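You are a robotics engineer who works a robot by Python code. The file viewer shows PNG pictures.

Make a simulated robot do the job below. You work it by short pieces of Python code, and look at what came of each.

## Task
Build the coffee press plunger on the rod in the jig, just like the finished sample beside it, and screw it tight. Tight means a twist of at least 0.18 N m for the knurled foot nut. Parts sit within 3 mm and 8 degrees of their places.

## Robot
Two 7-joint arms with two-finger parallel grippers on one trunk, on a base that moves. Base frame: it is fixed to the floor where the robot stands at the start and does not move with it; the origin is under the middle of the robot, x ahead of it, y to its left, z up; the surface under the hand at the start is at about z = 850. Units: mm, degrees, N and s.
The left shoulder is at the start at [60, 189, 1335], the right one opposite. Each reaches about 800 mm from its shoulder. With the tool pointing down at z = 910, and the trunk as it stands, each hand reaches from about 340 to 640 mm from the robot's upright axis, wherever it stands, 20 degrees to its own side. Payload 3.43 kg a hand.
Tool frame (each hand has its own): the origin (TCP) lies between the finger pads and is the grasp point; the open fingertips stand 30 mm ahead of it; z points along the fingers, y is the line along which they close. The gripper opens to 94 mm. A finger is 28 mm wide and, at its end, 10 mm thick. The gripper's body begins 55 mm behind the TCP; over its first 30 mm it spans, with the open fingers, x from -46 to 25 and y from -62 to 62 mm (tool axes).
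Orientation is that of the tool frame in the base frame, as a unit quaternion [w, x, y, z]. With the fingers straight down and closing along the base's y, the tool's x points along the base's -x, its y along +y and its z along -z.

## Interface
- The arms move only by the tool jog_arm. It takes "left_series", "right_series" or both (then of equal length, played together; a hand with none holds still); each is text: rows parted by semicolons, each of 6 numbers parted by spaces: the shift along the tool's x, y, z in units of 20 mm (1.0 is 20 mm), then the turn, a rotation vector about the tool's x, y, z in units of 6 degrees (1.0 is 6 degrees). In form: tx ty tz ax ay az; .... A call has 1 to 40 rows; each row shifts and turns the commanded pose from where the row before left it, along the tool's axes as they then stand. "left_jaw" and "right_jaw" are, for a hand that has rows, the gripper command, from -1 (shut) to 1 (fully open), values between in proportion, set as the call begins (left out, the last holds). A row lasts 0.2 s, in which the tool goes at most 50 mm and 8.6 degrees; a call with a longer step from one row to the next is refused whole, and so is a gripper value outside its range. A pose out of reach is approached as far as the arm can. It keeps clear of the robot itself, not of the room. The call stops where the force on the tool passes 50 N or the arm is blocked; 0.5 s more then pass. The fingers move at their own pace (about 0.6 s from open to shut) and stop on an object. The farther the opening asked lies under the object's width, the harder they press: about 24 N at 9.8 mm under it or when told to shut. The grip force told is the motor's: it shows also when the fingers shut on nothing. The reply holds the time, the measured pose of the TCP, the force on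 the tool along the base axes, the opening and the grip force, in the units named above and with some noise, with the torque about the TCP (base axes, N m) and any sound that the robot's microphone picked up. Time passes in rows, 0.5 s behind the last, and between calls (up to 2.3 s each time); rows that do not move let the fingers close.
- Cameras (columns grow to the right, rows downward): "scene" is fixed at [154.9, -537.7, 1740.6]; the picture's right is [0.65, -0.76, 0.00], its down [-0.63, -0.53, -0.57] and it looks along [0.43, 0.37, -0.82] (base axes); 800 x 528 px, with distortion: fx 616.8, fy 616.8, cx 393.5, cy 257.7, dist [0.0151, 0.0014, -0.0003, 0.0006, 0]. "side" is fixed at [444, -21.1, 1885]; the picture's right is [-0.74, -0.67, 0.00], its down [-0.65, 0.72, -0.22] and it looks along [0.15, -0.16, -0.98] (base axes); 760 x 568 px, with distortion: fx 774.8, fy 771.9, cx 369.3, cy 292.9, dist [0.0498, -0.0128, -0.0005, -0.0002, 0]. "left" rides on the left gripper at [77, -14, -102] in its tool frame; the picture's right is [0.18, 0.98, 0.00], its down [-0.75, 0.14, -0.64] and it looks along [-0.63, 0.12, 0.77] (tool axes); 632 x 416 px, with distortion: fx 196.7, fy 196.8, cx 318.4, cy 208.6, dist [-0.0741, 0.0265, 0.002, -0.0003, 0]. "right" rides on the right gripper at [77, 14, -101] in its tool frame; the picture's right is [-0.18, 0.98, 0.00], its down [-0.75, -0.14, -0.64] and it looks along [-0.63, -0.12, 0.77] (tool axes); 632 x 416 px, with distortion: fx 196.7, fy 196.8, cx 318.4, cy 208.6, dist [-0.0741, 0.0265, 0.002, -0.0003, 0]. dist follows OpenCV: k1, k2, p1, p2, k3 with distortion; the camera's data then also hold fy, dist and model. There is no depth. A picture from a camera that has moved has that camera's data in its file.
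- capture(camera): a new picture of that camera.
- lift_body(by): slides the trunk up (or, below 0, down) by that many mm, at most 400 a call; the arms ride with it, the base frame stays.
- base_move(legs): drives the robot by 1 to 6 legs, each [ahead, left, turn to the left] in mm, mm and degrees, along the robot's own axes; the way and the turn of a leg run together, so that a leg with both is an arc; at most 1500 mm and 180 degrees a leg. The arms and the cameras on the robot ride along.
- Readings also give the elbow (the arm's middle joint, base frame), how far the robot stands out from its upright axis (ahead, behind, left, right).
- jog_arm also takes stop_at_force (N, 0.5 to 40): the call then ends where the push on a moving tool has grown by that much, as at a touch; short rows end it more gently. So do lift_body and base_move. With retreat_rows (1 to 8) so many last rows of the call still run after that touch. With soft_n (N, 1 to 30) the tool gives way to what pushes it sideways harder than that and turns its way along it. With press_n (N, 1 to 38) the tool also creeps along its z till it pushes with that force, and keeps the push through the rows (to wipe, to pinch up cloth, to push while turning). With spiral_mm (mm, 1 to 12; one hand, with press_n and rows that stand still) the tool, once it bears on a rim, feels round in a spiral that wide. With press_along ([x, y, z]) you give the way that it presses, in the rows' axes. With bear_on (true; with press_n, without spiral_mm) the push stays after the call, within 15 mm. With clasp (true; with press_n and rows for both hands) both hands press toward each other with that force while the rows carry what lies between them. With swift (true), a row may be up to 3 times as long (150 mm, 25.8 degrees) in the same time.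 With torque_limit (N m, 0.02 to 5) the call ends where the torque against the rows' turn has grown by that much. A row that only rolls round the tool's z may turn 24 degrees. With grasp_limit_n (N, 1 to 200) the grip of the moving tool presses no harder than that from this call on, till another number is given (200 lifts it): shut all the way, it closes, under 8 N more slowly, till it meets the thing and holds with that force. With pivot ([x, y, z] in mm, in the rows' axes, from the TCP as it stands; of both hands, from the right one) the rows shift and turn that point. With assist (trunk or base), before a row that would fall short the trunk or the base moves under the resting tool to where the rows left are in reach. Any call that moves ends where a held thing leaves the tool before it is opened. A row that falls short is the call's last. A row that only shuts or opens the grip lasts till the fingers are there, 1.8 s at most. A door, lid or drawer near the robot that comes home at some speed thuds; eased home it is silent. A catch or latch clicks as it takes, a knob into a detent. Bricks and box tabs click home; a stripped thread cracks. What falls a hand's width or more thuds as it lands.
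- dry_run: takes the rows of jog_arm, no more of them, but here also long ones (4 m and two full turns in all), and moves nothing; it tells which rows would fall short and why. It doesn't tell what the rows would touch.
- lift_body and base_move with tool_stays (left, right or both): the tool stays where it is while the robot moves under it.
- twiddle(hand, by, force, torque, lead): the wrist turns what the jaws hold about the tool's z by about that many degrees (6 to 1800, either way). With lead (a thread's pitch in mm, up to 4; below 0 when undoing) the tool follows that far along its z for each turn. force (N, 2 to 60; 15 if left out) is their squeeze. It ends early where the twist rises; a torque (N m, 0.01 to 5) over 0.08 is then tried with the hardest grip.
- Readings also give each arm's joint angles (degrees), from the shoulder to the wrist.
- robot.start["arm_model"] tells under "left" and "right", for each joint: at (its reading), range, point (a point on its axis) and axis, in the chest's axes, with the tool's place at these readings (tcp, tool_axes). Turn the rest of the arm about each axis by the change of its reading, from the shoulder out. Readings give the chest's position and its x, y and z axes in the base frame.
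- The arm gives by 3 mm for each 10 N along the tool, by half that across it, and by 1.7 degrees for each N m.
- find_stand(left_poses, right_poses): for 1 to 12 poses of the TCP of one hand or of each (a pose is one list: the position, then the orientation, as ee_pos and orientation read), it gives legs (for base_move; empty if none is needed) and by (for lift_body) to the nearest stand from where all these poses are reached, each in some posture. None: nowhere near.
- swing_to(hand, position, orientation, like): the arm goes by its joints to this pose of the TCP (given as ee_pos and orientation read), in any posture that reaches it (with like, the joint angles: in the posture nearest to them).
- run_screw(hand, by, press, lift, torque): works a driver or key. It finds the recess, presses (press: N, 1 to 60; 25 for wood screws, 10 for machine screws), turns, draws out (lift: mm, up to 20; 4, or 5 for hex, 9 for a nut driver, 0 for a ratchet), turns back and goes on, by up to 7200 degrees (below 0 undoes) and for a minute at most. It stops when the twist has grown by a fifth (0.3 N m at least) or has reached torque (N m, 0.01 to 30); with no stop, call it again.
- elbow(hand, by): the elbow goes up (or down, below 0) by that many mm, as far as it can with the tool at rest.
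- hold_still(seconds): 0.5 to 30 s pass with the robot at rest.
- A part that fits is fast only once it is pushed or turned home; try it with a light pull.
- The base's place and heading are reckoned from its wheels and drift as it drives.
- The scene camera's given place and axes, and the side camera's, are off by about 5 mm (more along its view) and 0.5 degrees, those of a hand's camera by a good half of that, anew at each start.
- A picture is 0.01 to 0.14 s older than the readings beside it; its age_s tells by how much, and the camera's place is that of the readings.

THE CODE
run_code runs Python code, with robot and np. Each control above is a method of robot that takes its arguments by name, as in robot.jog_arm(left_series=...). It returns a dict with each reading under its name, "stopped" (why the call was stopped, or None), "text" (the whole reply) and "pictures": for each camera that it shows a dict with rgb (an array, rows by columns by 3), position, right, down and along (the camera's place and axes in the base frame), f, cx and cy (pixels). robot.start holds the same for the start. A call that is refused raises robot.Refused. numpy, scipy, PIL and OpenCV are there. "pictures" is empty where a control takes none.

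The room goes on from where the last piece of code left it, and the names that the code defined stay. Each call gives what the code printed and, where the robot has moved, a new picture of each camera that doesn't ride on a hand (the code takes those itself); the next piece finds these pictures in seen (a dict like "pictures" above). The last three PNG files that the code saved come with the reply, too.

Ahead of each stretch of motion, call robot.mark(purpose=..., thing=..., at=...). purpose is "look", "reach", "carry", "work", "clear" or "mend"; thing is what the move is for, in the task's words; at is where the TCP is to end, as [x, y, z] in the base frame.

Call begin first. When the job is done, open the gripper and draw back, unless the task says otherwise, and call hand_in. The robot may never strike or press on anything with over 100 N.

Request:
begin()

```text
The code runs in /workdir/runs/start0.
time: 0.0
left_ee_pos: [285.6, -30.4, 1225.1]
left_orientation: [0.0, 0.0, 1.0, 0.001]
left_force: [0.2, -0.3, 0.5]
left_moment: [0.01, 0.0, 0.0]
left_grip_width: 94.0
left_gripper_force: 0.0
left_joint angles: [-44.1, 13.0, 7.6, 123.0, 0.0, 36.4, 44.0]
left_elbow: [149.4, 102.2, 1626.8]
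right_ee_pos: [293.8, -376.5, 1153.7]
right_orientation: [-0.001, 0.0, 1.0, 0.001]
right_force: [0.1, 0.4, -0.3]
right_moment: [0.01, -0.02, 0.03]
right_grip_width: 94.1
right_gripper_force: 0.1
right_joint angles: [38.7, 13.8, 23.1, 120.1, 0.0, 22.9, -38.7]
right_elbow: [184.9, -291.2, 1598.7]
trunk travel left (down, up): [-907.0, 83.0]
robot x, y, heading: [-1.4, 0.1, 0.2]
stands out: [348.0, 230.0, 280.0, 439.0]
chest position: [1.7, -0.7, 1334.8]
chest axes: [[1.0, 0.0, -0.0008], [0.0, 1.0, 0.0011], [0.0008, -0.0011, 1.0]]
at 0 s; pictures: scene, side
```

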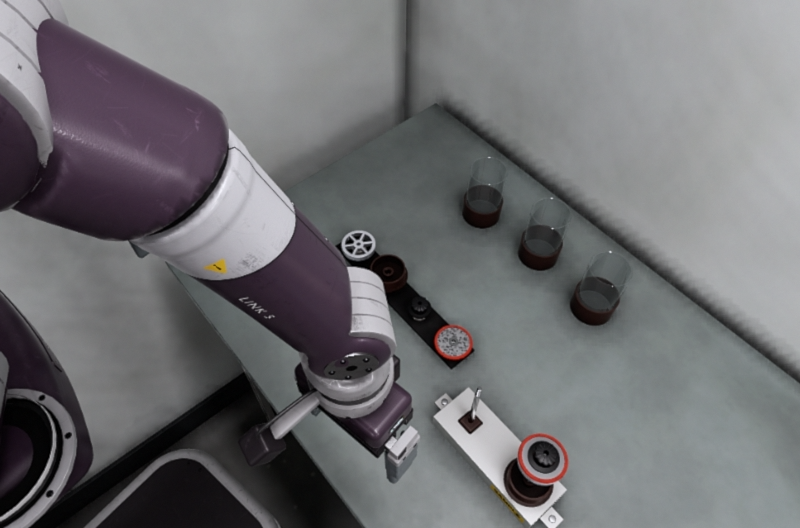

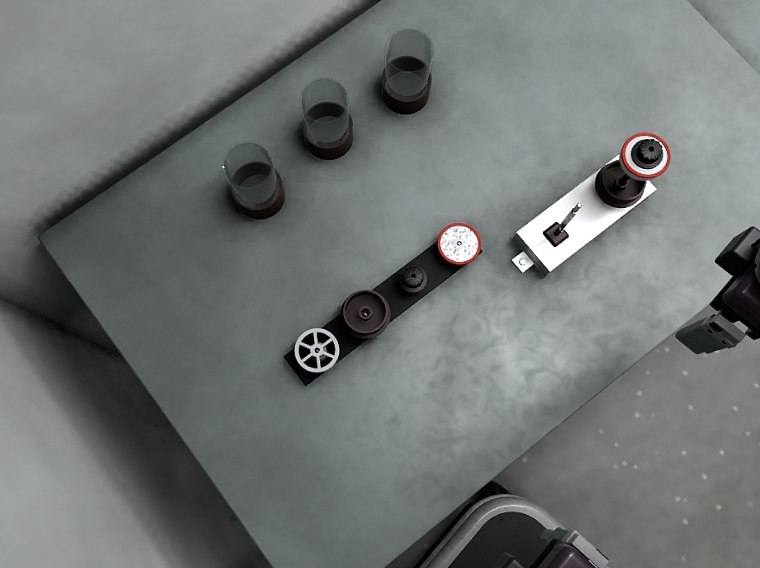

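```python
import cv2
from PIL import Image
print(robot.start.keys())
print(robot.start['arm_model'])
P={}
for c in ['scene','side','left','right']:
    r=robot.capture(camera=c)
    P[c]=r['pictures'][c]
    print(c,{k:v for k,v in P[c].items() if k!='rgb'})
def crop(p,x0,y0,x1,y1,s,name):
    im=p['rgb'][y0:y1,x0:x1]
    im=cv2.resize(im,None,fx=s,fy=s,interpolation=cv2.INTER_CUBIC)
    Image.fromarray(im).save(name)
crop(P['scene'],420,370,600,528,6,'a.png')
crop(P['side'],500,110,690,290,6,'b.png')
crop(P['right'],0,0,632,416,2,'c.png')
```

```text
dict_keys(['stopped', 'text', 'time', 'left_ee_pos', 'left_orientation', 'left_force', 'left_moment', 'left_grip_width', 'left_gripper_force', 'left_joint angles', 'left_elbow', 'right_ee_pos', 'right_orientation', 'right_force', 'right_moment', 'right_grip_width', 'right_gripper_force', 'right_joint angles', 'right_elbow', 'trunk travel left (down, up)', 'robot x, y, heading', 'stands out', 'chest position', 'chest axes', 'pictures', 'arm_model'])
{'left': {'at': [-44.06, 12.98, 7.62, 123.03, 0.0, 36.37, 44.05], 'range': [[-129.0, 129.0], [-18.0, 155.0], [-26.0, 95.0], [2.0, 147.0], [-164.0, 164.0], [-115.0, 55.0], [-172.0, 172.0]], 'point': [[59.0, 190.2, -99.8], [58.9, 190.4, 0.2], [84.4, 165.7, 155.0], [147.8, 104.5, 291.5], [204.8, 49.3, 242.5], [283.3, -26.7, 94.6], [283.3, -26.8, 24.6]], 'axis': [[-0.0008, 0.0011, 1.0], [0.6953, 0.7187, -0.0003], [0.6953, 0.7187, -0.0003], [0.6953, 0.7187, -0.0003], [-0.4268, 0.4133, 0.8044], [0.6953, 0.7187, -0.0003], [-0.0008, 0.0012, 1.0]], 'slides': [False, False, False, False, False, False, False], 'tcp': [283.5, -26.9, -110.4], 'tool_axes': [[-1.0, 0.0001, -0.0008], [0.0001, 1.0, -0.0012], [0.0008, -0.0012, -1.0]]}, 'right': {'at': [38.7, 13.82, 23.11, 120.14, -0.01, 22.94, -38.7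], 'range': [[-129.0, 129.0], [-18.0, 155.0], [-26.0, 95.0], [2.0, 147.0], [-164.0, 164.0], [-115.0, 55.0], [-172.0, 172.0]], 'point': [[59.0, -187.4, -99.3], [58.9, -187.3, 0.7], [88.4, -210.8, 154.9], [184.4, -287.7, 261.1], [235.7, -328.8, 195.0], [291.8, -373.8, 25.7], [291.8, -373.9, -44.3]], 'axis': [[0.0008, -0.0011, -1.0], [0.6253, 0.7804, -0.0004], [0.6253, 0.7804, -0.0004], [0.6253, 0.7804, -0.0004], [0.3048, -0.2447, -0.9204], [0.6251, 0.7805, -0.0005], [0.0007, -0.0012, -1.0]], 'slides': [False, False, False, False, False, False, False], 'tcp': [291.9, -374.1, -179.3], 'tool_axes': [[-1.0, -0.0001, -0.0007], [-0.0001, 1.0, -0.0012], [0.0007, -0.0012, -1.0]]}}
scene {'position': array([ 154.9, -537.7, 1740.6]), 'right': array([ 0.6453, -0.7639,  0.    ]), 'down': array([-0.6294, -0.5317, -0.5667]), 'along': array([ 0.4329,  0.3657, -0.8239]), 'f': 616.8, 'cx': 393.5, 'cy': 257.7, 'fy': 616.8, 'dist': array([ 0.0151,  0.0014, -0.0003,  0.0006,  0.    ]), 'model': 'radial', 'age_s': 0.076}
side {'position': array([ 444. ,  -21.1, 1885. ]), 'right': array([-0.741 , -0.6715,  0.    ]), 'down': array([-0.6549,  0.7227, -0.2209]), 'along': array([ 0.1483, -0.1637, -0.9753]), 'f': 774.8, 'cx': 369.3, 'cy': 292.9, 'fy': 771.9, 'dist': array([ 0.0498, -0.0128, -0.0005, -0.0002,  0.    ]), 'model': 'radial', 'age_s': 0.095}
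left {'position': array([ 207.6,  -44. , 1325.5]), 'right': array([-0.1842,  0.9829,  0.0011]), 'down': array([0.7543, 0.1407, 0.6412]), 'along': array([ 0.6301,  0.119 , -0.7674]), 'f': 196.7, 'cx': 318.4, 'cy': 208.6, 'fy': 196.8, 'dist': array([-0.0741,  0.0265,  0.002 , -0.0003,  0.    ]), 'model': 'radial', 'age_s': 0.028}
right {'position': array([ 217.4, -362.9, 1254.3]), 'right': array([0.1845, 0.9828, 0.0024]), 'down': array([ 0.7534, -0.143 ,  0.6418]), 'along': array([ 0.6312, -0.1165, -0.7669]), 'f': 196.7, 'cx': 318.4, 'cy': 208.6, 'fy': 196.8, 'dist': array([-0.0741,  0.0265,  0.002 , -0.0003,  0.    ]), 'model': 'radial', 'age_s': 0.045}
at 0 s; pictures: a.png, b.png, c.png
```

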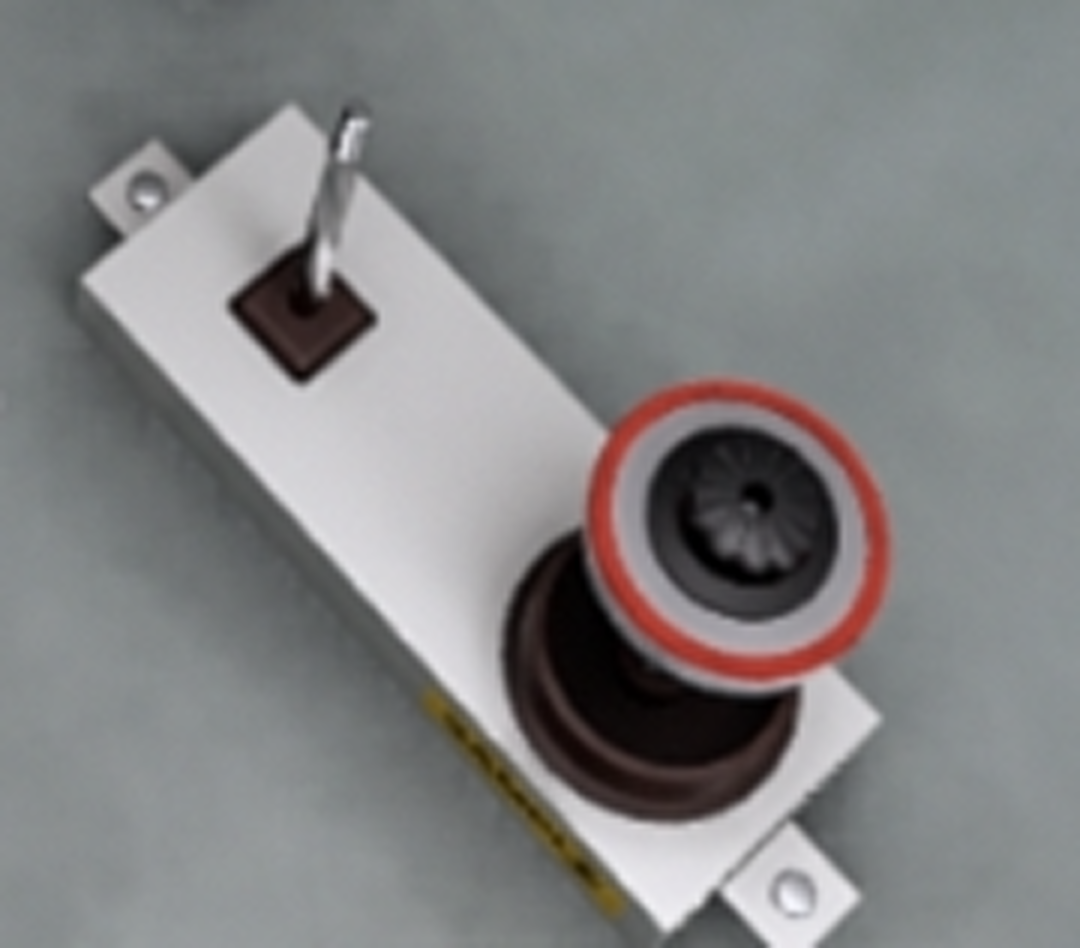

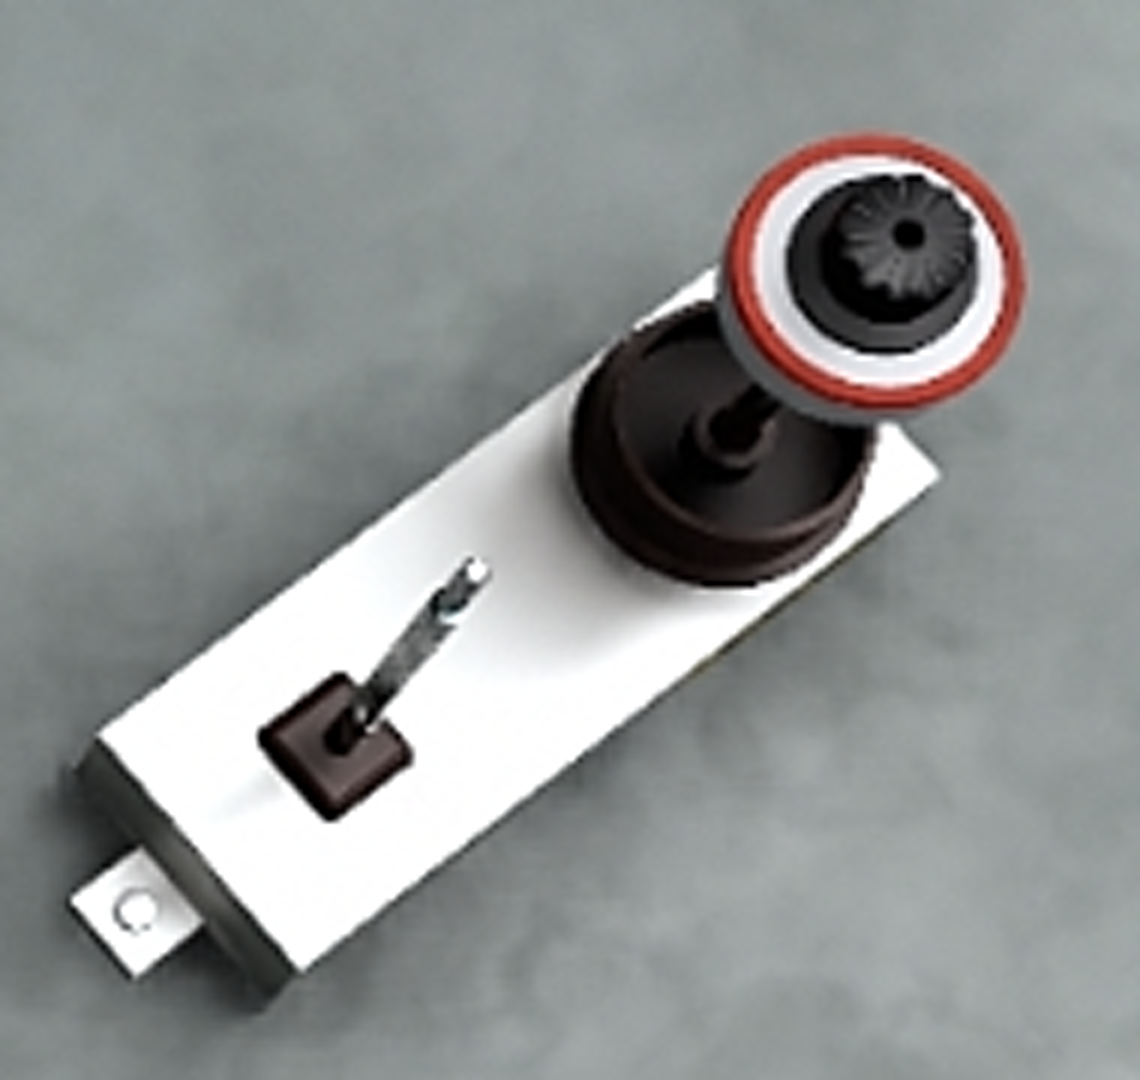

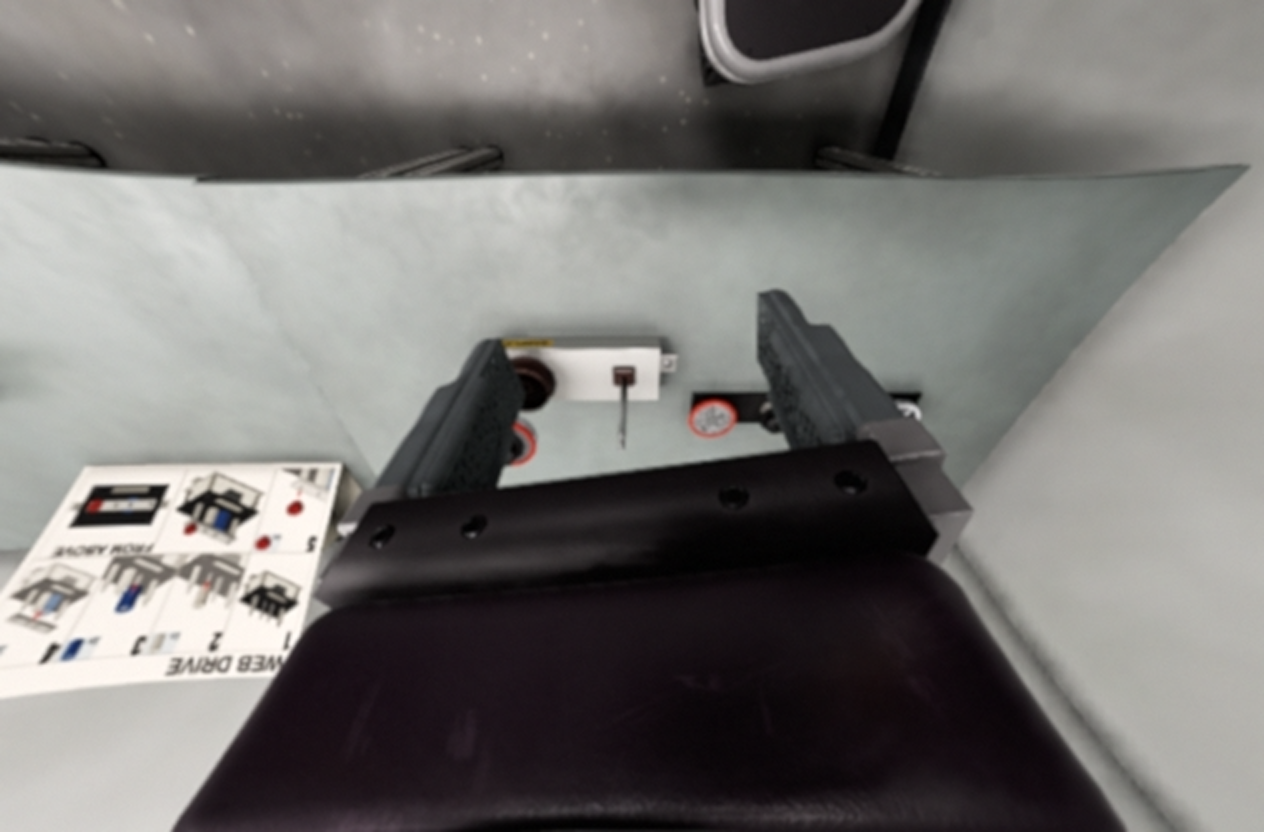

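```python
def avg(c,n=8):
    a=[];
    for i in range(n):
        p=robot.capture(camera=c)['pictures'][c]; a.append(p['rgb'].astype(np.float32))
    p=dict(p); p['rgb']=np.clip(np.mean(a,0),0,255).astype(np.uint8); p['f32']=np.mean(a,0)
    return p
def crop(p,x0,y0,x1,y1,s,name,g=1.0):
    im=p.get('f32',p['rgb'].astype(np.float32))[y0:y1,x0:x1]
    im=cv2.resize(im,None,fx=s,fy=s,interpolation=cv2.INTER_CUBIC)
    im=255*(np.clip(im,0,255)/255)**g
    Image.fromarray(im.astype(np.uint8)).save(name)
for c in ['scene','side','left','right']: P[c]=avg(c)
P0=dict(P)
crop(P['scene'],330,220,490,380,7,'a.png',0.6)
crop(P['side'],275,210,495,395,6,'b.png',0.6)
crop(P['left'],0,0,632,416,2,'c.png')
print(robot.capture(camera='left')['text'])
```

```text
taken
at 0 s; pictures: a.png, b.png, c.png
```

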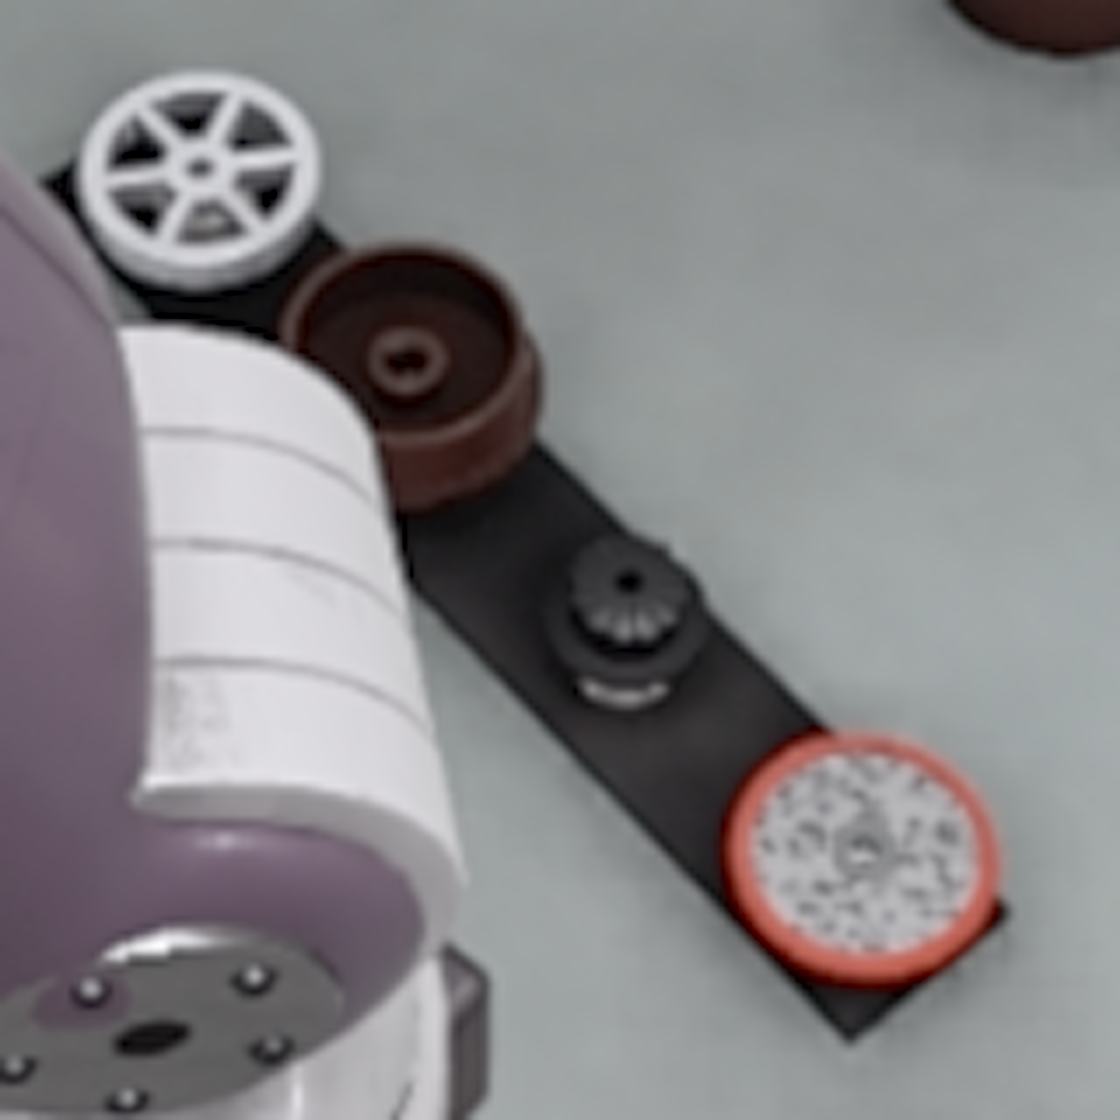

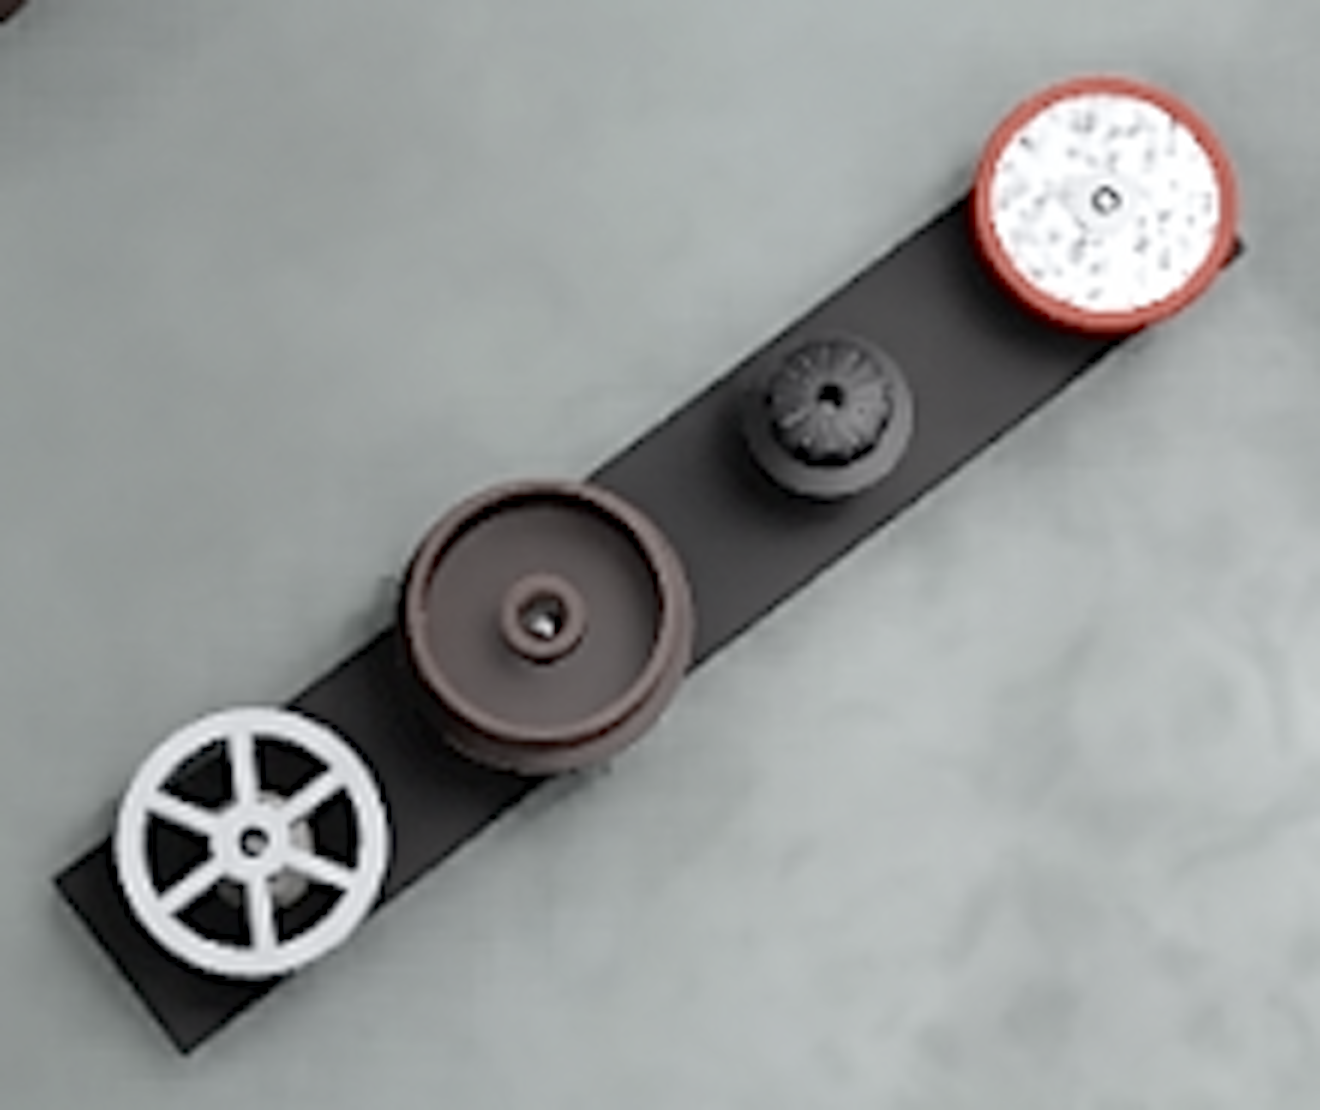

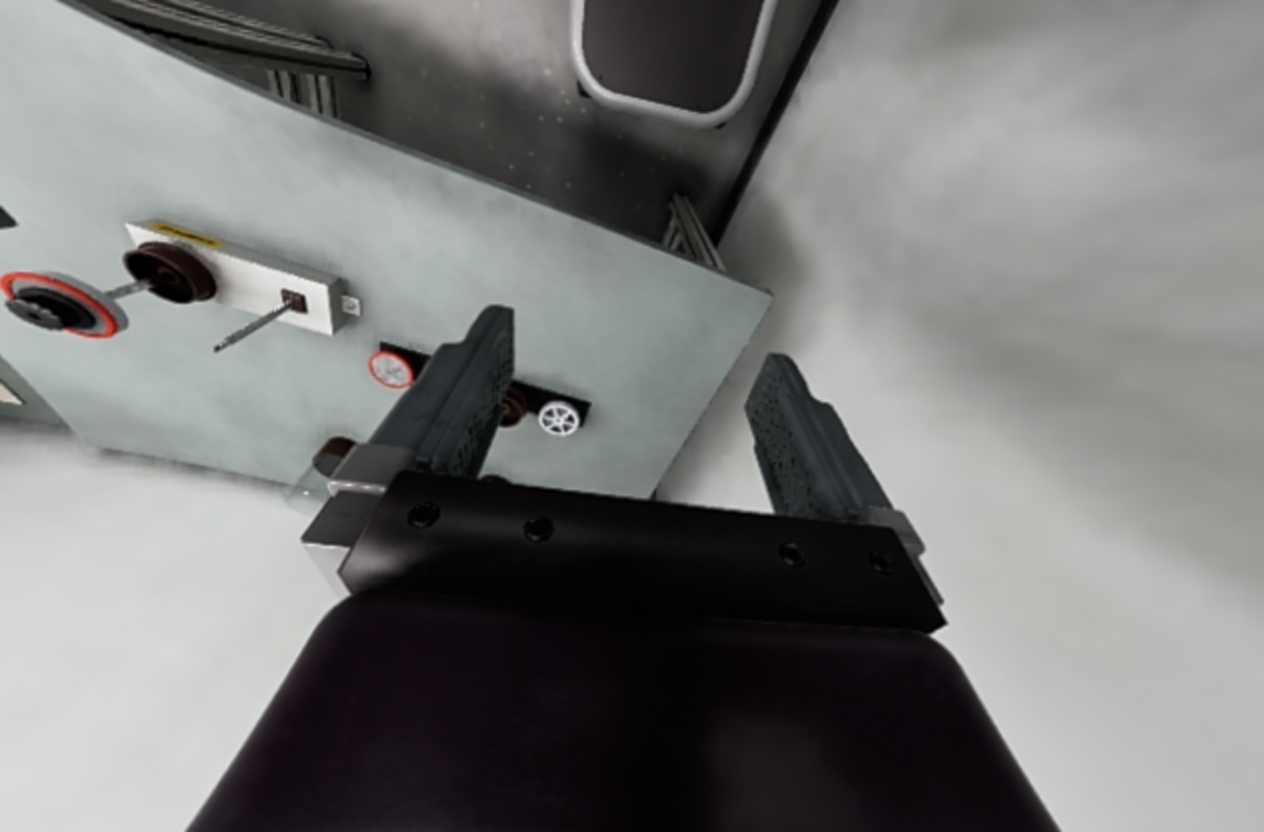

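```python
def ray(p,u,v):
    K=np.array([[p['f'],0,p['cx']],[0,p.get('fy',p['f']),p['cy']],[0,0,1]])
    x,y=cv2.undistortPointsIter(np.array([[[u,v]]],float),K,np.array(p['dist'],float),None,None,(3,100,1e-9))[0,0]
    d=x*p['right']+y*p['down']+p['along']
    return np.array(p['position'],float),d/np.linalg.norm(d)
def proj(p,X):
    X=np.atleast_2d(X).astype(float)-p['position']
    c=np.stack([X@p['right'],X@p['down'],X@p['along']],1)
    K=np.array([[p['f'],0,p['cx']],[0,p.get('fy',p['f']),p['cy']],[0,0,1]])
    return cv2.projectPoints(c,np.zeros(3),np.zeros(3),K,np.array(p['dist'],float))[0][:,0]
def tri(*obs):
    A=np.zeros((3,3));b=np.zeros(3);R=[]
    for p,u,v in obs:
        o,d=ray(p,u,v);M=np.eye(3)-np.outer(d,d);A+=M;b+=M@o;R.append((o,M))
    X=np.linalg.solve(A,b)
    return X.round(1),[round(float(np.linalg.norm(M@(X-o))),1) for o,M in R]
def onz(p,u,v,z):
    o,d=ray(p,u,v);return o+d*(z-o[2])/d[2]
def un(x0,y0,s,x,y): return (x0+(x+.5)/s-.5,y0+(y+.5)/s-.5)
sc,sd=P['scene'],P['side']
F={'wheel':(un(330,220,7,199,167),un(275,210,6,254,841)),
'lidhub':(un(330,220,7,407,360),un(275,210,6,543,617)),
'nut':(un(330,220,7,629,582),un(275,210,6,830,396)),
'mesh':(un(330,220,7,862,853),un(275,210,6,1105,200)),
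'strip1':(un(330,220,7,851,1043),un(275,210,6,1245,245)),
'strip2':(un(330,220,7,38,182),un(275,210,6,185,1056)),
'rodtop':(un(420,370,6,355,112),un(500,110,6,476,568)),
'snut':(un(420,370,6,757,498),un(500,110,6,908,233)),
'j1':(un(420,370,6,292,101),un(500,110,6,100,736)),
'j2':(un(420,370,6,82,279),un(500,110,6,301,969)),
'j3':(un(420,370,6,665,931),un(500,110,6,940,473)),
'bolt':(un(420,370,6,147,192),un(500,110,6,136,911)),
}
for k,(a,b) in F.items(): print(k,tri((sc,*a),(sd,*b)))
crop(P['left'],0,95,200,200,7,'a.png',0.7)
crop(P['right'],235,155,385,245,9,'b.png',0.7)
crop(P['scene'],490,420,580,515,12,'c.png',0.7)
```

```text
wheel (array([595.8, -86.7, 872.6]), [1.7, 1.7])
lidhub (array([ 582.1, -165.8,  878.8]), [1.4, 1.4])
nut (array([ 568.1, -245.5,  880.6]), [1.7, 1.7])
mesh (array([ 553.8, -325. ,  866.9]), [1.9, 1.9])
strip1 (array([ 525.2, -345.7,  842.8]), [1.9, 1.9])
strip2 (array([579.2, -43.2, 844.2]), [0.8, 0.8])
rodtop (array([ 464.7, -421.4,  992.6]), [1.7, 1.7])
snut (array([ 445.7, -530.8, 1001.9]), [1.0, 1.0])
j1 (array([ 506.1, -388.3,  871.2]), [0.8, 0.8])
j2 (array([ 437.2, -376.5,  869.9]), [1.3, 1.3])
j3 (array([ 403.9, -565. ,  870. ]), [1.5, 1.5])
bolt (array([ 473.9, -370.5,  844.9]), [1.5, 1.5])
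at 0 s; pictures: a.png, b.png, c.png
```

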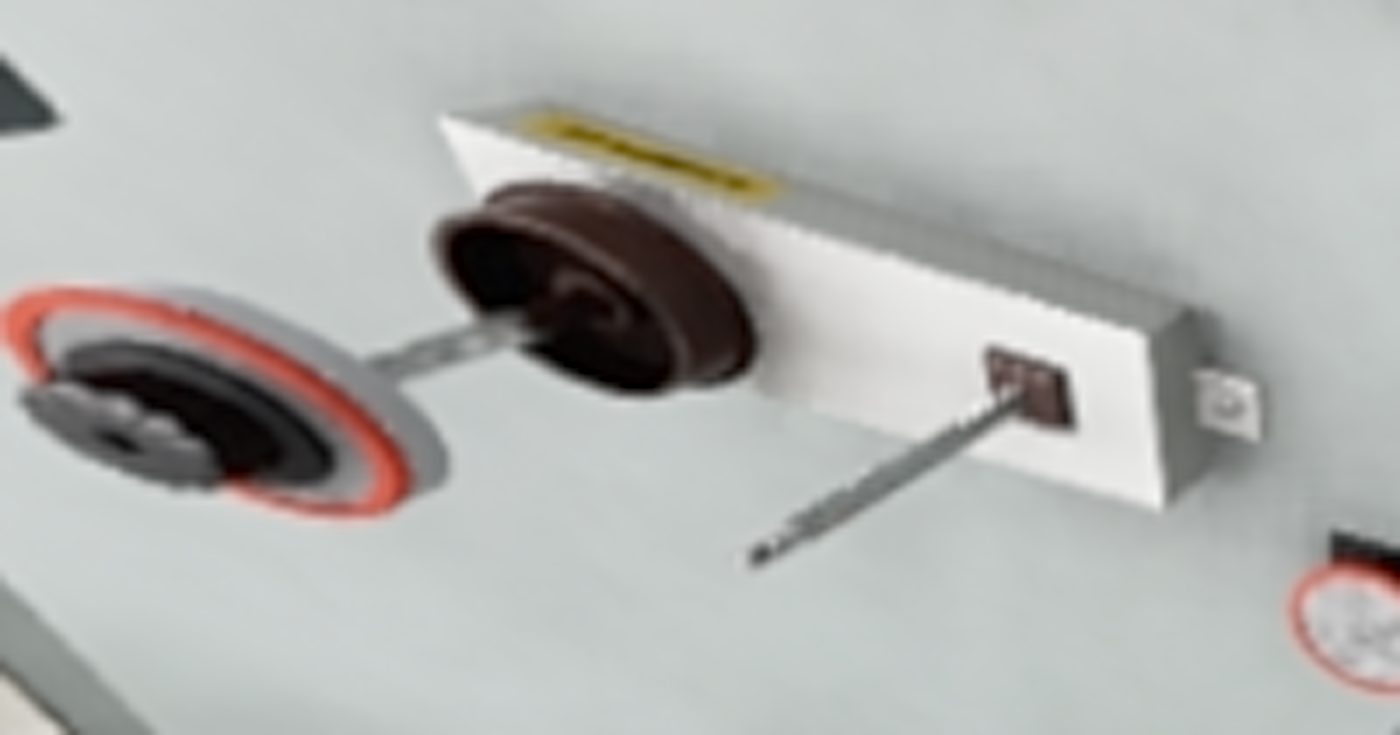

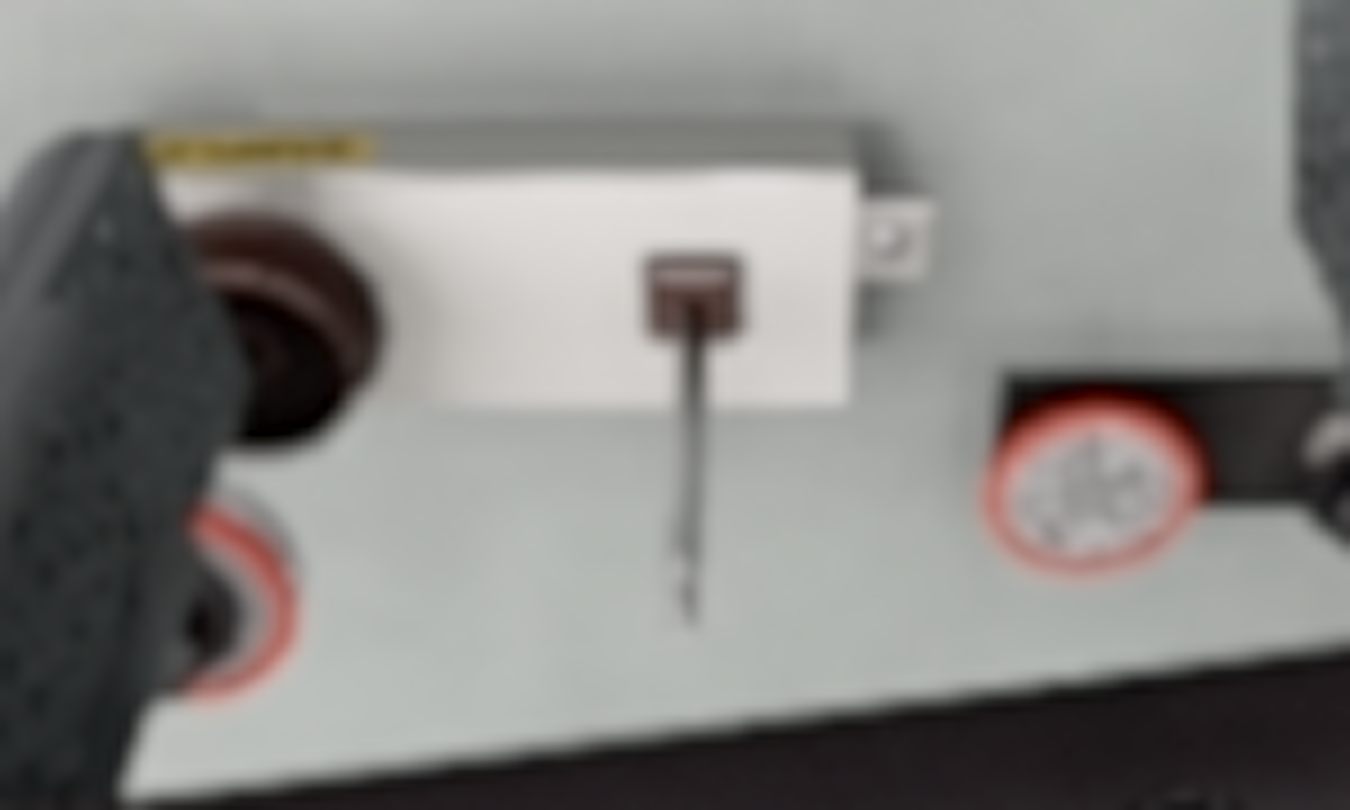

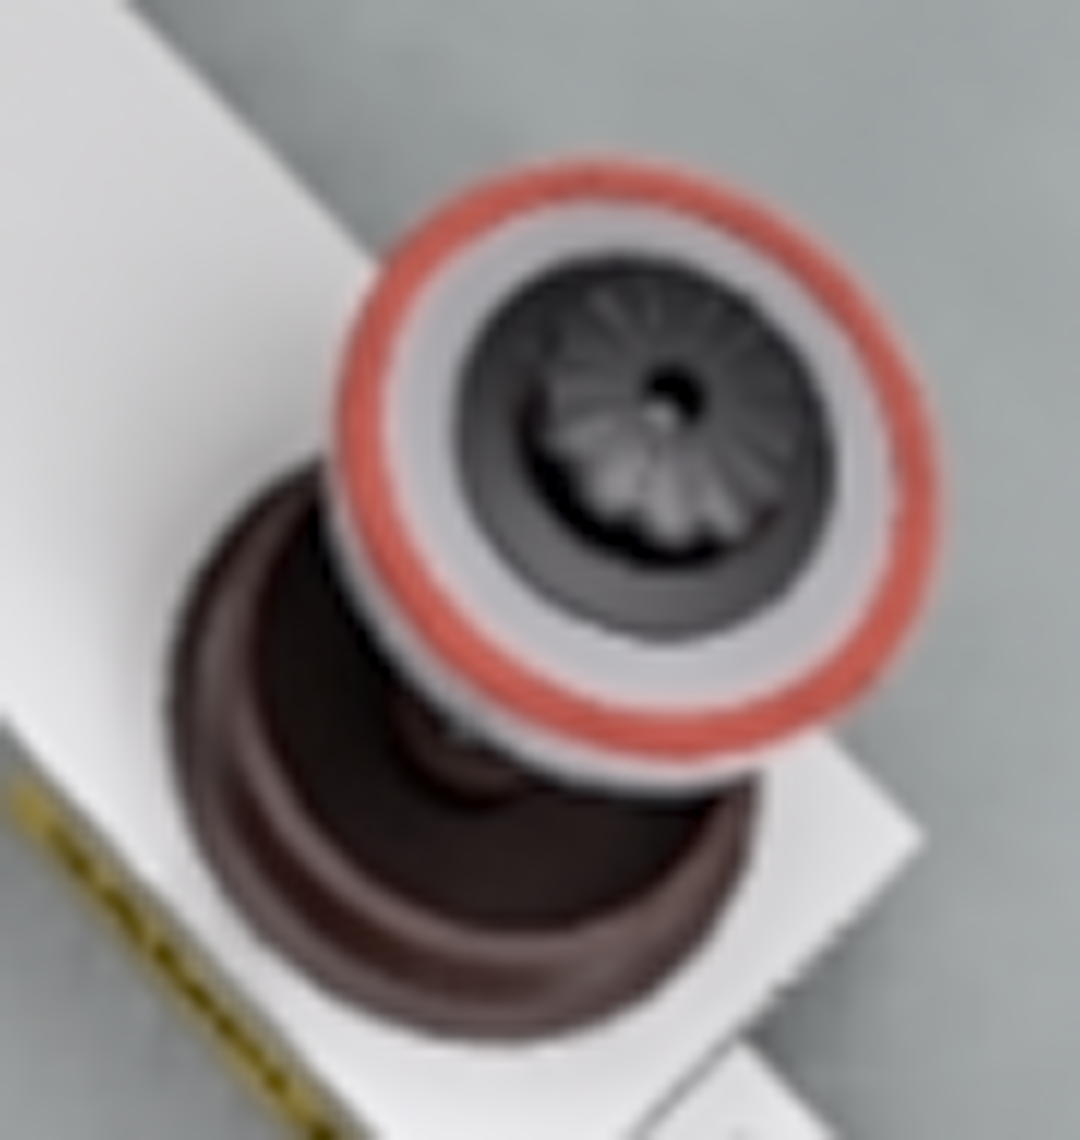

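```python
def rect(p,c,R=40,s=6,g=1.0):
    n=int(2*R*s); ii,jj=np.mgrid[0:n,0:n]
    X=np.stack([c[0]+R-(ii+.5)/s,c[1]+R-(jj+.5)/s,np.full(ii.shape,float(c[2]))],-1).reshape(-1,3)
    uv=proj(p,X).reshape(n,n,2).astype(np.float32)
    im=cv2.remap(p.get('f32',p['rgb'].astype(np.float32)),uv[...,0],uv[...,1],cv2.INTER_CUBIC)
    return (255*(np.clip(im,0,255)/255)**g).astype(np.uint8)
ims=[rect(P[c],[553.8,-325,867]) for c in P]
ims2=[rect(P[c],[445.7,-530.8,983]) for c in P]
Image.fromarray(np.vstack([np.hstack(ims),np.hstack(ims2)])).save('a.png')
crop(P['left'],170,160,310,230,10,'b.png',0.7)
crop(P['side'],535,190,595,255,16,'c.png',1.0)
```

```text
at 0 s; pictures: a.png, b.png, c.png
```

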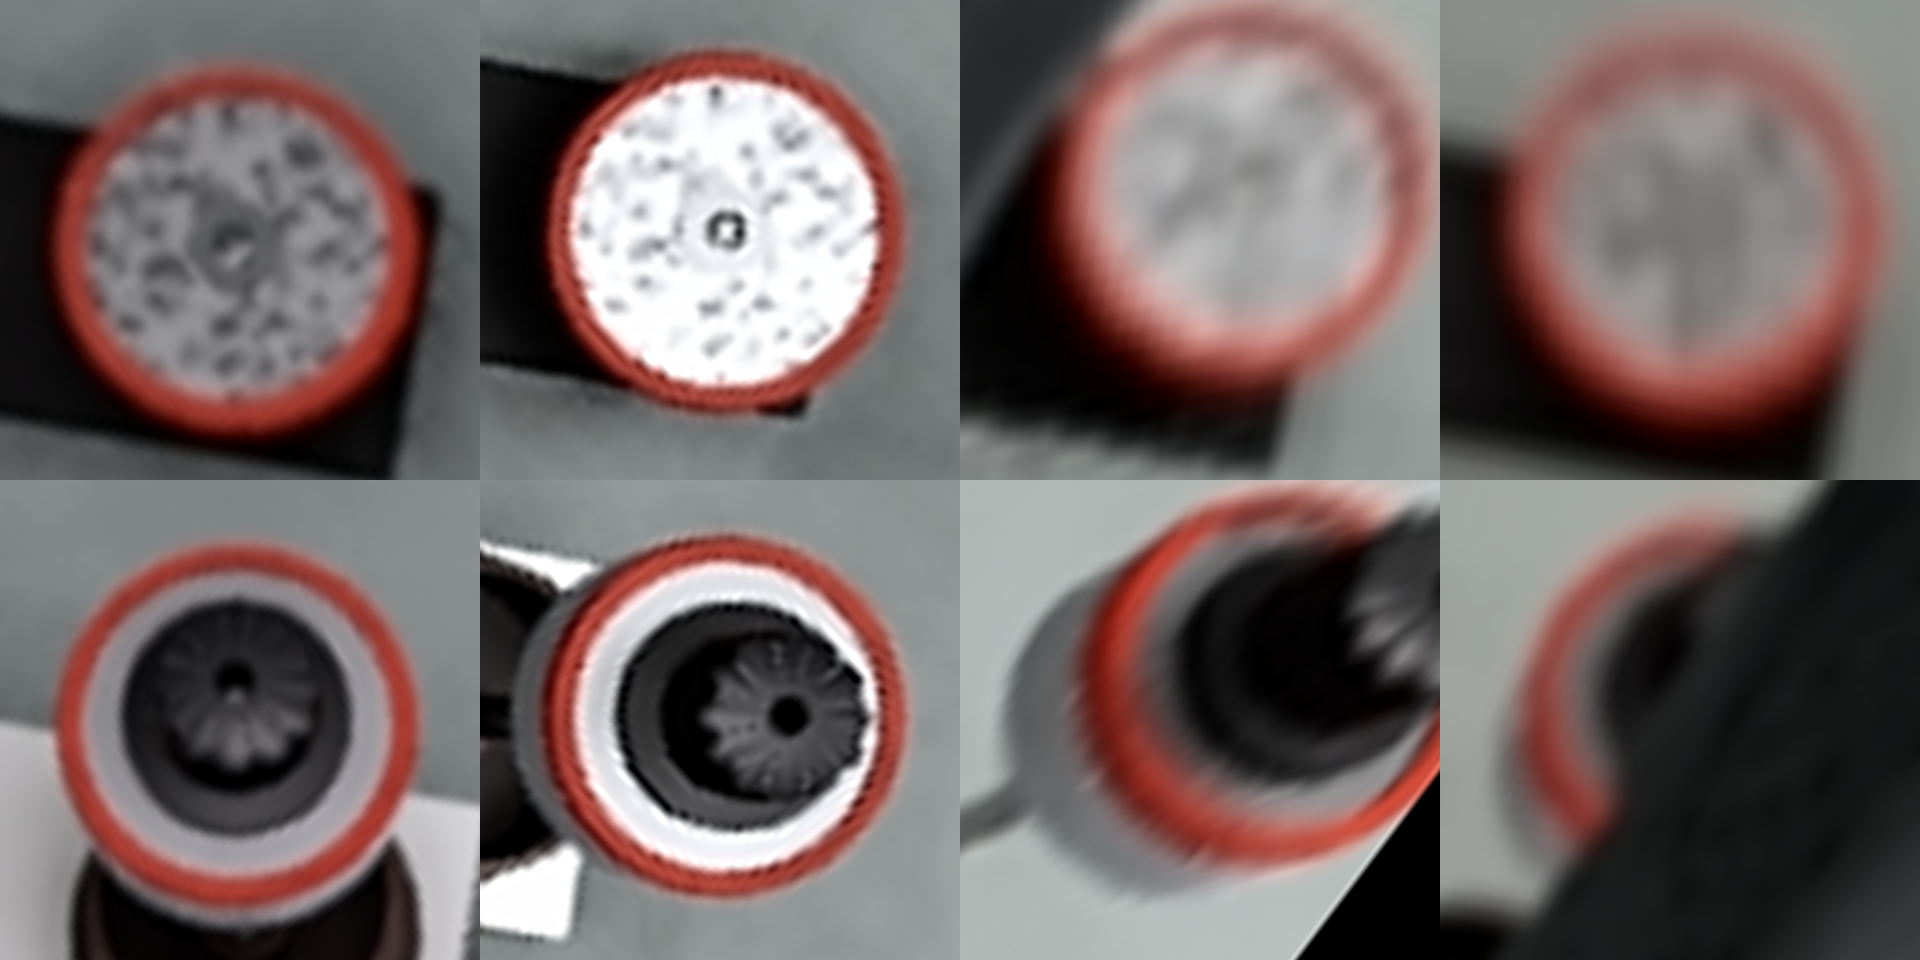

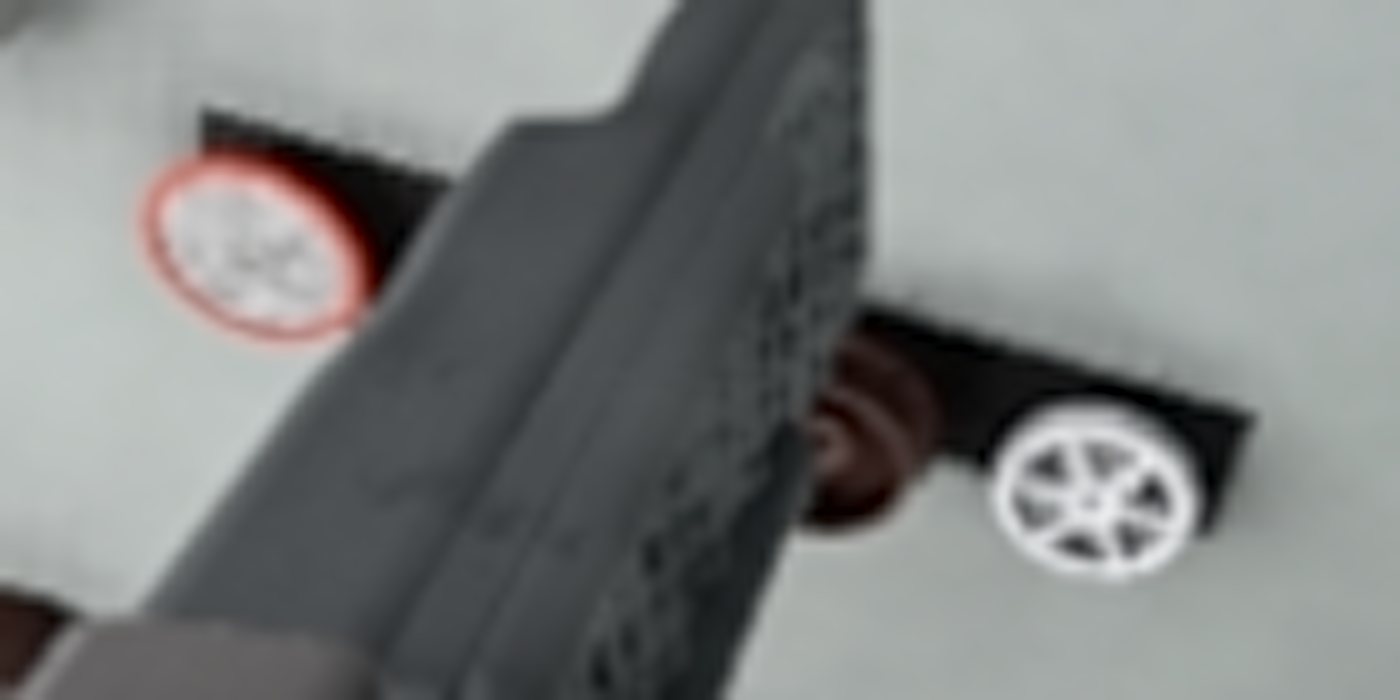

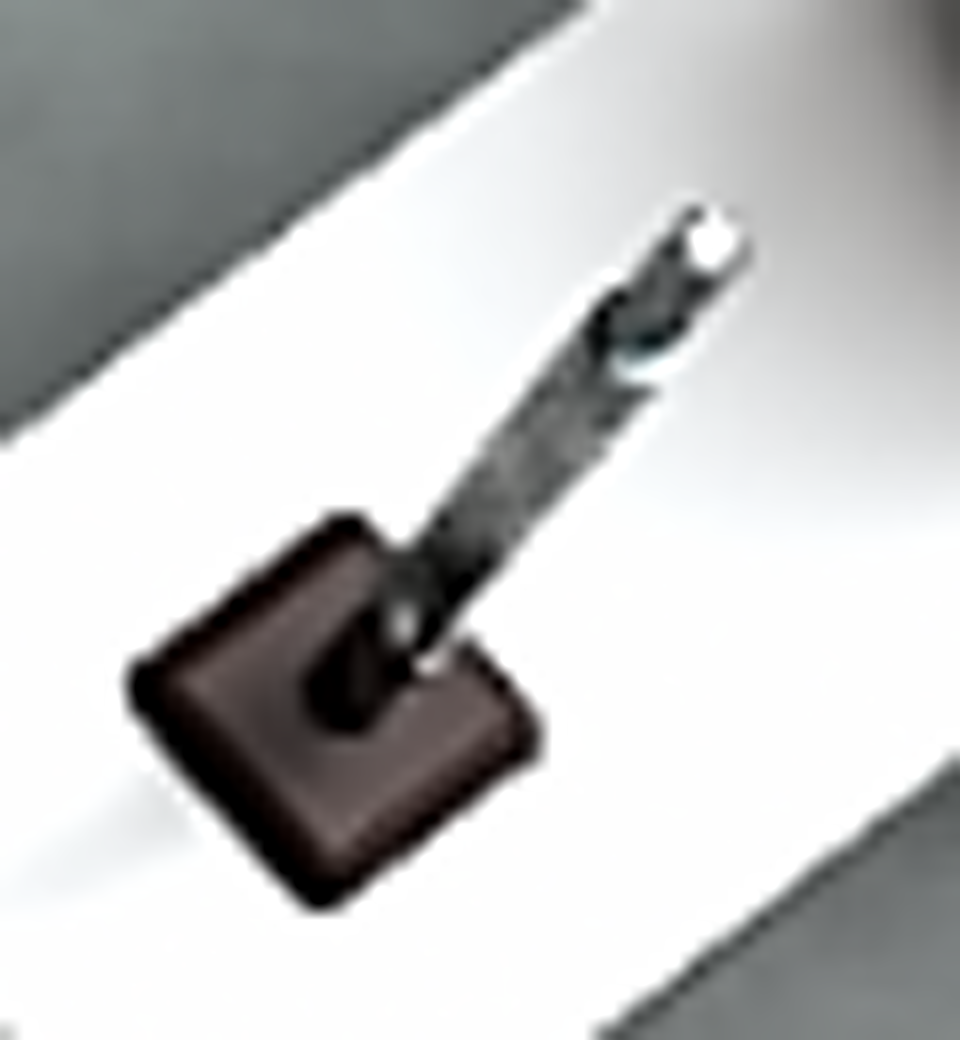

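```python
from scipy.spatial.transform import Rotation as Rot
from scipy.optimize import least_squares
OB=[]
for k,(a,b) in F.items(): OB+= [('scene',P0['scene'],k,a),('side',P0['side'],k,b)]
for k,xy in dict(j1=(1164,511),j2=(1148,332),j3=(438,114),bolt=(1228,402),rodtop=(755,559),snut=(119,437)).items(): OB.append(('left',P0['left'],k,un(0,95,7,*xy)))
for k,xy in dict(mesh=(255,247),wheel=(1093,494),strip1=(203,107),strip2=(1257,416)).items(): OB.append(('left',P0['left'],k,un(170,160,10,*xy)))
for k,xy in dict(j1=(851,406),j2=(860,174),bolt=(888,238),rodtop=(688,622),mesh=(1092,487),strip1=(1003,374)).items(): OB.append(('right',P0['right'],k,un(235,155,9,*xy)))
def corr(p,c):
    A=np.stack([p['right'],p['down'],p['along']],1)
    q=dict(p); q['position']=p['position']+A@c[:3]
    B=A@Rot.from_rotvec(np.radians(c[3:6])).as_matrix()
    q['right'],q['down'],q['along']=B.T
    return q
cams=['scene','side','left','right']
SIG={'scene':[4,4,7,.4,.4,.4],'side':[4,4,7,.4,.4,.4],'left':[2,2,3,.25,.25,.25],'right':[2,2,3,.25,.25,.25]}
def BA(OB,show=True):
    names=sorted({o[2] for o in OB})
    X0=np.array([tri(*[(o[1],*o[3]) for o in OB if o[2]==n])[0] for n in names])
    def res(x):
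        C=dict(zip(cams,x[:24].reshape(4,6)));X=dict(zip(names,x[24:].reshape(-1,3)))
        r=[(proj(corr(p,C[c]),X[k])[0]-uv)/0.35 for c,p,k,uv in OB]
        r+=[C[c]/SIG[c] for c in cams]
        return np.concatenate(r)
    s=least_squares(res,np.r_[np.zeros(24),X0.ravel()],loss='soft_l1',f_scale=2)
    cov=np.sqrt(np.diag(np.linalg.inv(s.jac.T@s.jac)))
    C=dict(zip(cams,s.x[:24].reshape(4,6)));X=dict(zip(names,s.x[24:].reshape(-1,3)))
    if show:
        for c in cams: print(c,C[c].round(2))
        for i,n in enumerate(names): print(n,X[n].round(1),cov[24+3*i:27+3*i].round(1))
        print('rms px',np.sqrt(np.mean(s.fun[:2*len(OB)]**2))*.35)
    return C,X
C,X=BA(OB)
```

```text
scene [ 0.49 -0.07  0.3   0.13  0.13  0.05]
side [-3.14  1.28 -0.49  0.13  0.26  0.16]
left [-0.77 -0.92 -0.4   0.07  0.16  0.08]
right [ 0.28  0.44 -0.58 -0.11  0.08  0.05]
bolt [ 473.7 -371.6  850.7] [3.2 2.3 5. ]
j1 [ 505.9 -389.   877.9] [3.4 2.4 4.7]
j2 [ 437.5 -376.9  875.3] [3.  2.3 4.7]
j3 [ 403.4 -564.5  877. ] [3.  3.3 5.1]
lidhub [ 582.4 -167.5  883.5] [3.8 2.2 4.8]
mesh [ 553.6 -326.3  871.6] [3.6 2.2 4.7]
nut [ 568.2 -247.   885.5] [3.7 2.1 4.7]
rodtop [ 465.  -421.8  995.4] [2.9 2.3 3.7]
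snut [ 444.9 -530.7 1007.7] [3.  2.8 3.9]
strip1 [ 525.2 -346.7  848.5] [3.5 2.3 4.9]
strip2 [579.7 -45.4 849.3] [3.9 2.5 5.3]
wheel [596.4 -88.9 877.3] [3.9 2.4 4.9]
rms px 0.23053882657618296
at 0 s; pictures: none, as the robot has not moved
```

```python
def circ(c,z,r,n=72):
    t=np.linspace(0,2*np.pi,n,endpoint=False)
    return np.stack([c[0]+r*np.cos(t),c[1]+r*np.sin(t),np.full(n,float(z))],1)
COL=[(0,255,0),(255,255,0),(0,255,255),(255,0,255),(255,128,0),(80,120,255),(255,255,255),(255,0,0)]
def over(p,sets,size=700,pad=8,g=0.55,box=None):
    uv=[proj(p,s) for s in sets]; a=np.vstack(uv)
    if box is None:
        c=(a.min(0)+a.max(0))/2; h=(a.max(0)-a.min(0)).max()/2+pad
    else: c=np.array(box[:2],float);h=box[2]
    s=size/(2*h); M=np.array([[s,0,size/2-s*c[0]],[0,s,size/2-s*c[1]]])
    im=cv2.warpAffine(p.get('f32',p['rgb'].astype(np.float32)),M,(size,size),flags=cv2.INTER_CUBIC)
    im=np.ascontiguousarray((255*(np.clip(im,0,255)/255)**g).astype(np.uint8))
    for i,u in enumerate(uv):
        for x,y in u@M[:,:2].T+M[:,2]: cv2.circle(im,(int(round(x)),int(round(y))),1,COL[i%8],-1)
    return im
def save(rows,name):
    Image.fromarray(np.vstack([np.hstack(r) for r in rows])).save(name)
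Q={c:corr(P0[c],C[c]) for c in cams}
l=X['lidhub'];s=X['snut']
L=[circ(l,889,30),circ(l,873,33),circ(l,883.5,9.5,24)]
S=[circ(s,903,30),circ(s,887,33),circ(s,897.5,9.5,24)]
save([[over(Q[c],L,600) for c in ['scene','side','left']],[over(Q[c],S,600) for c in ['scene','side','left']]],'a.png')
```

```text
at 0 s; pictures: a.png
```

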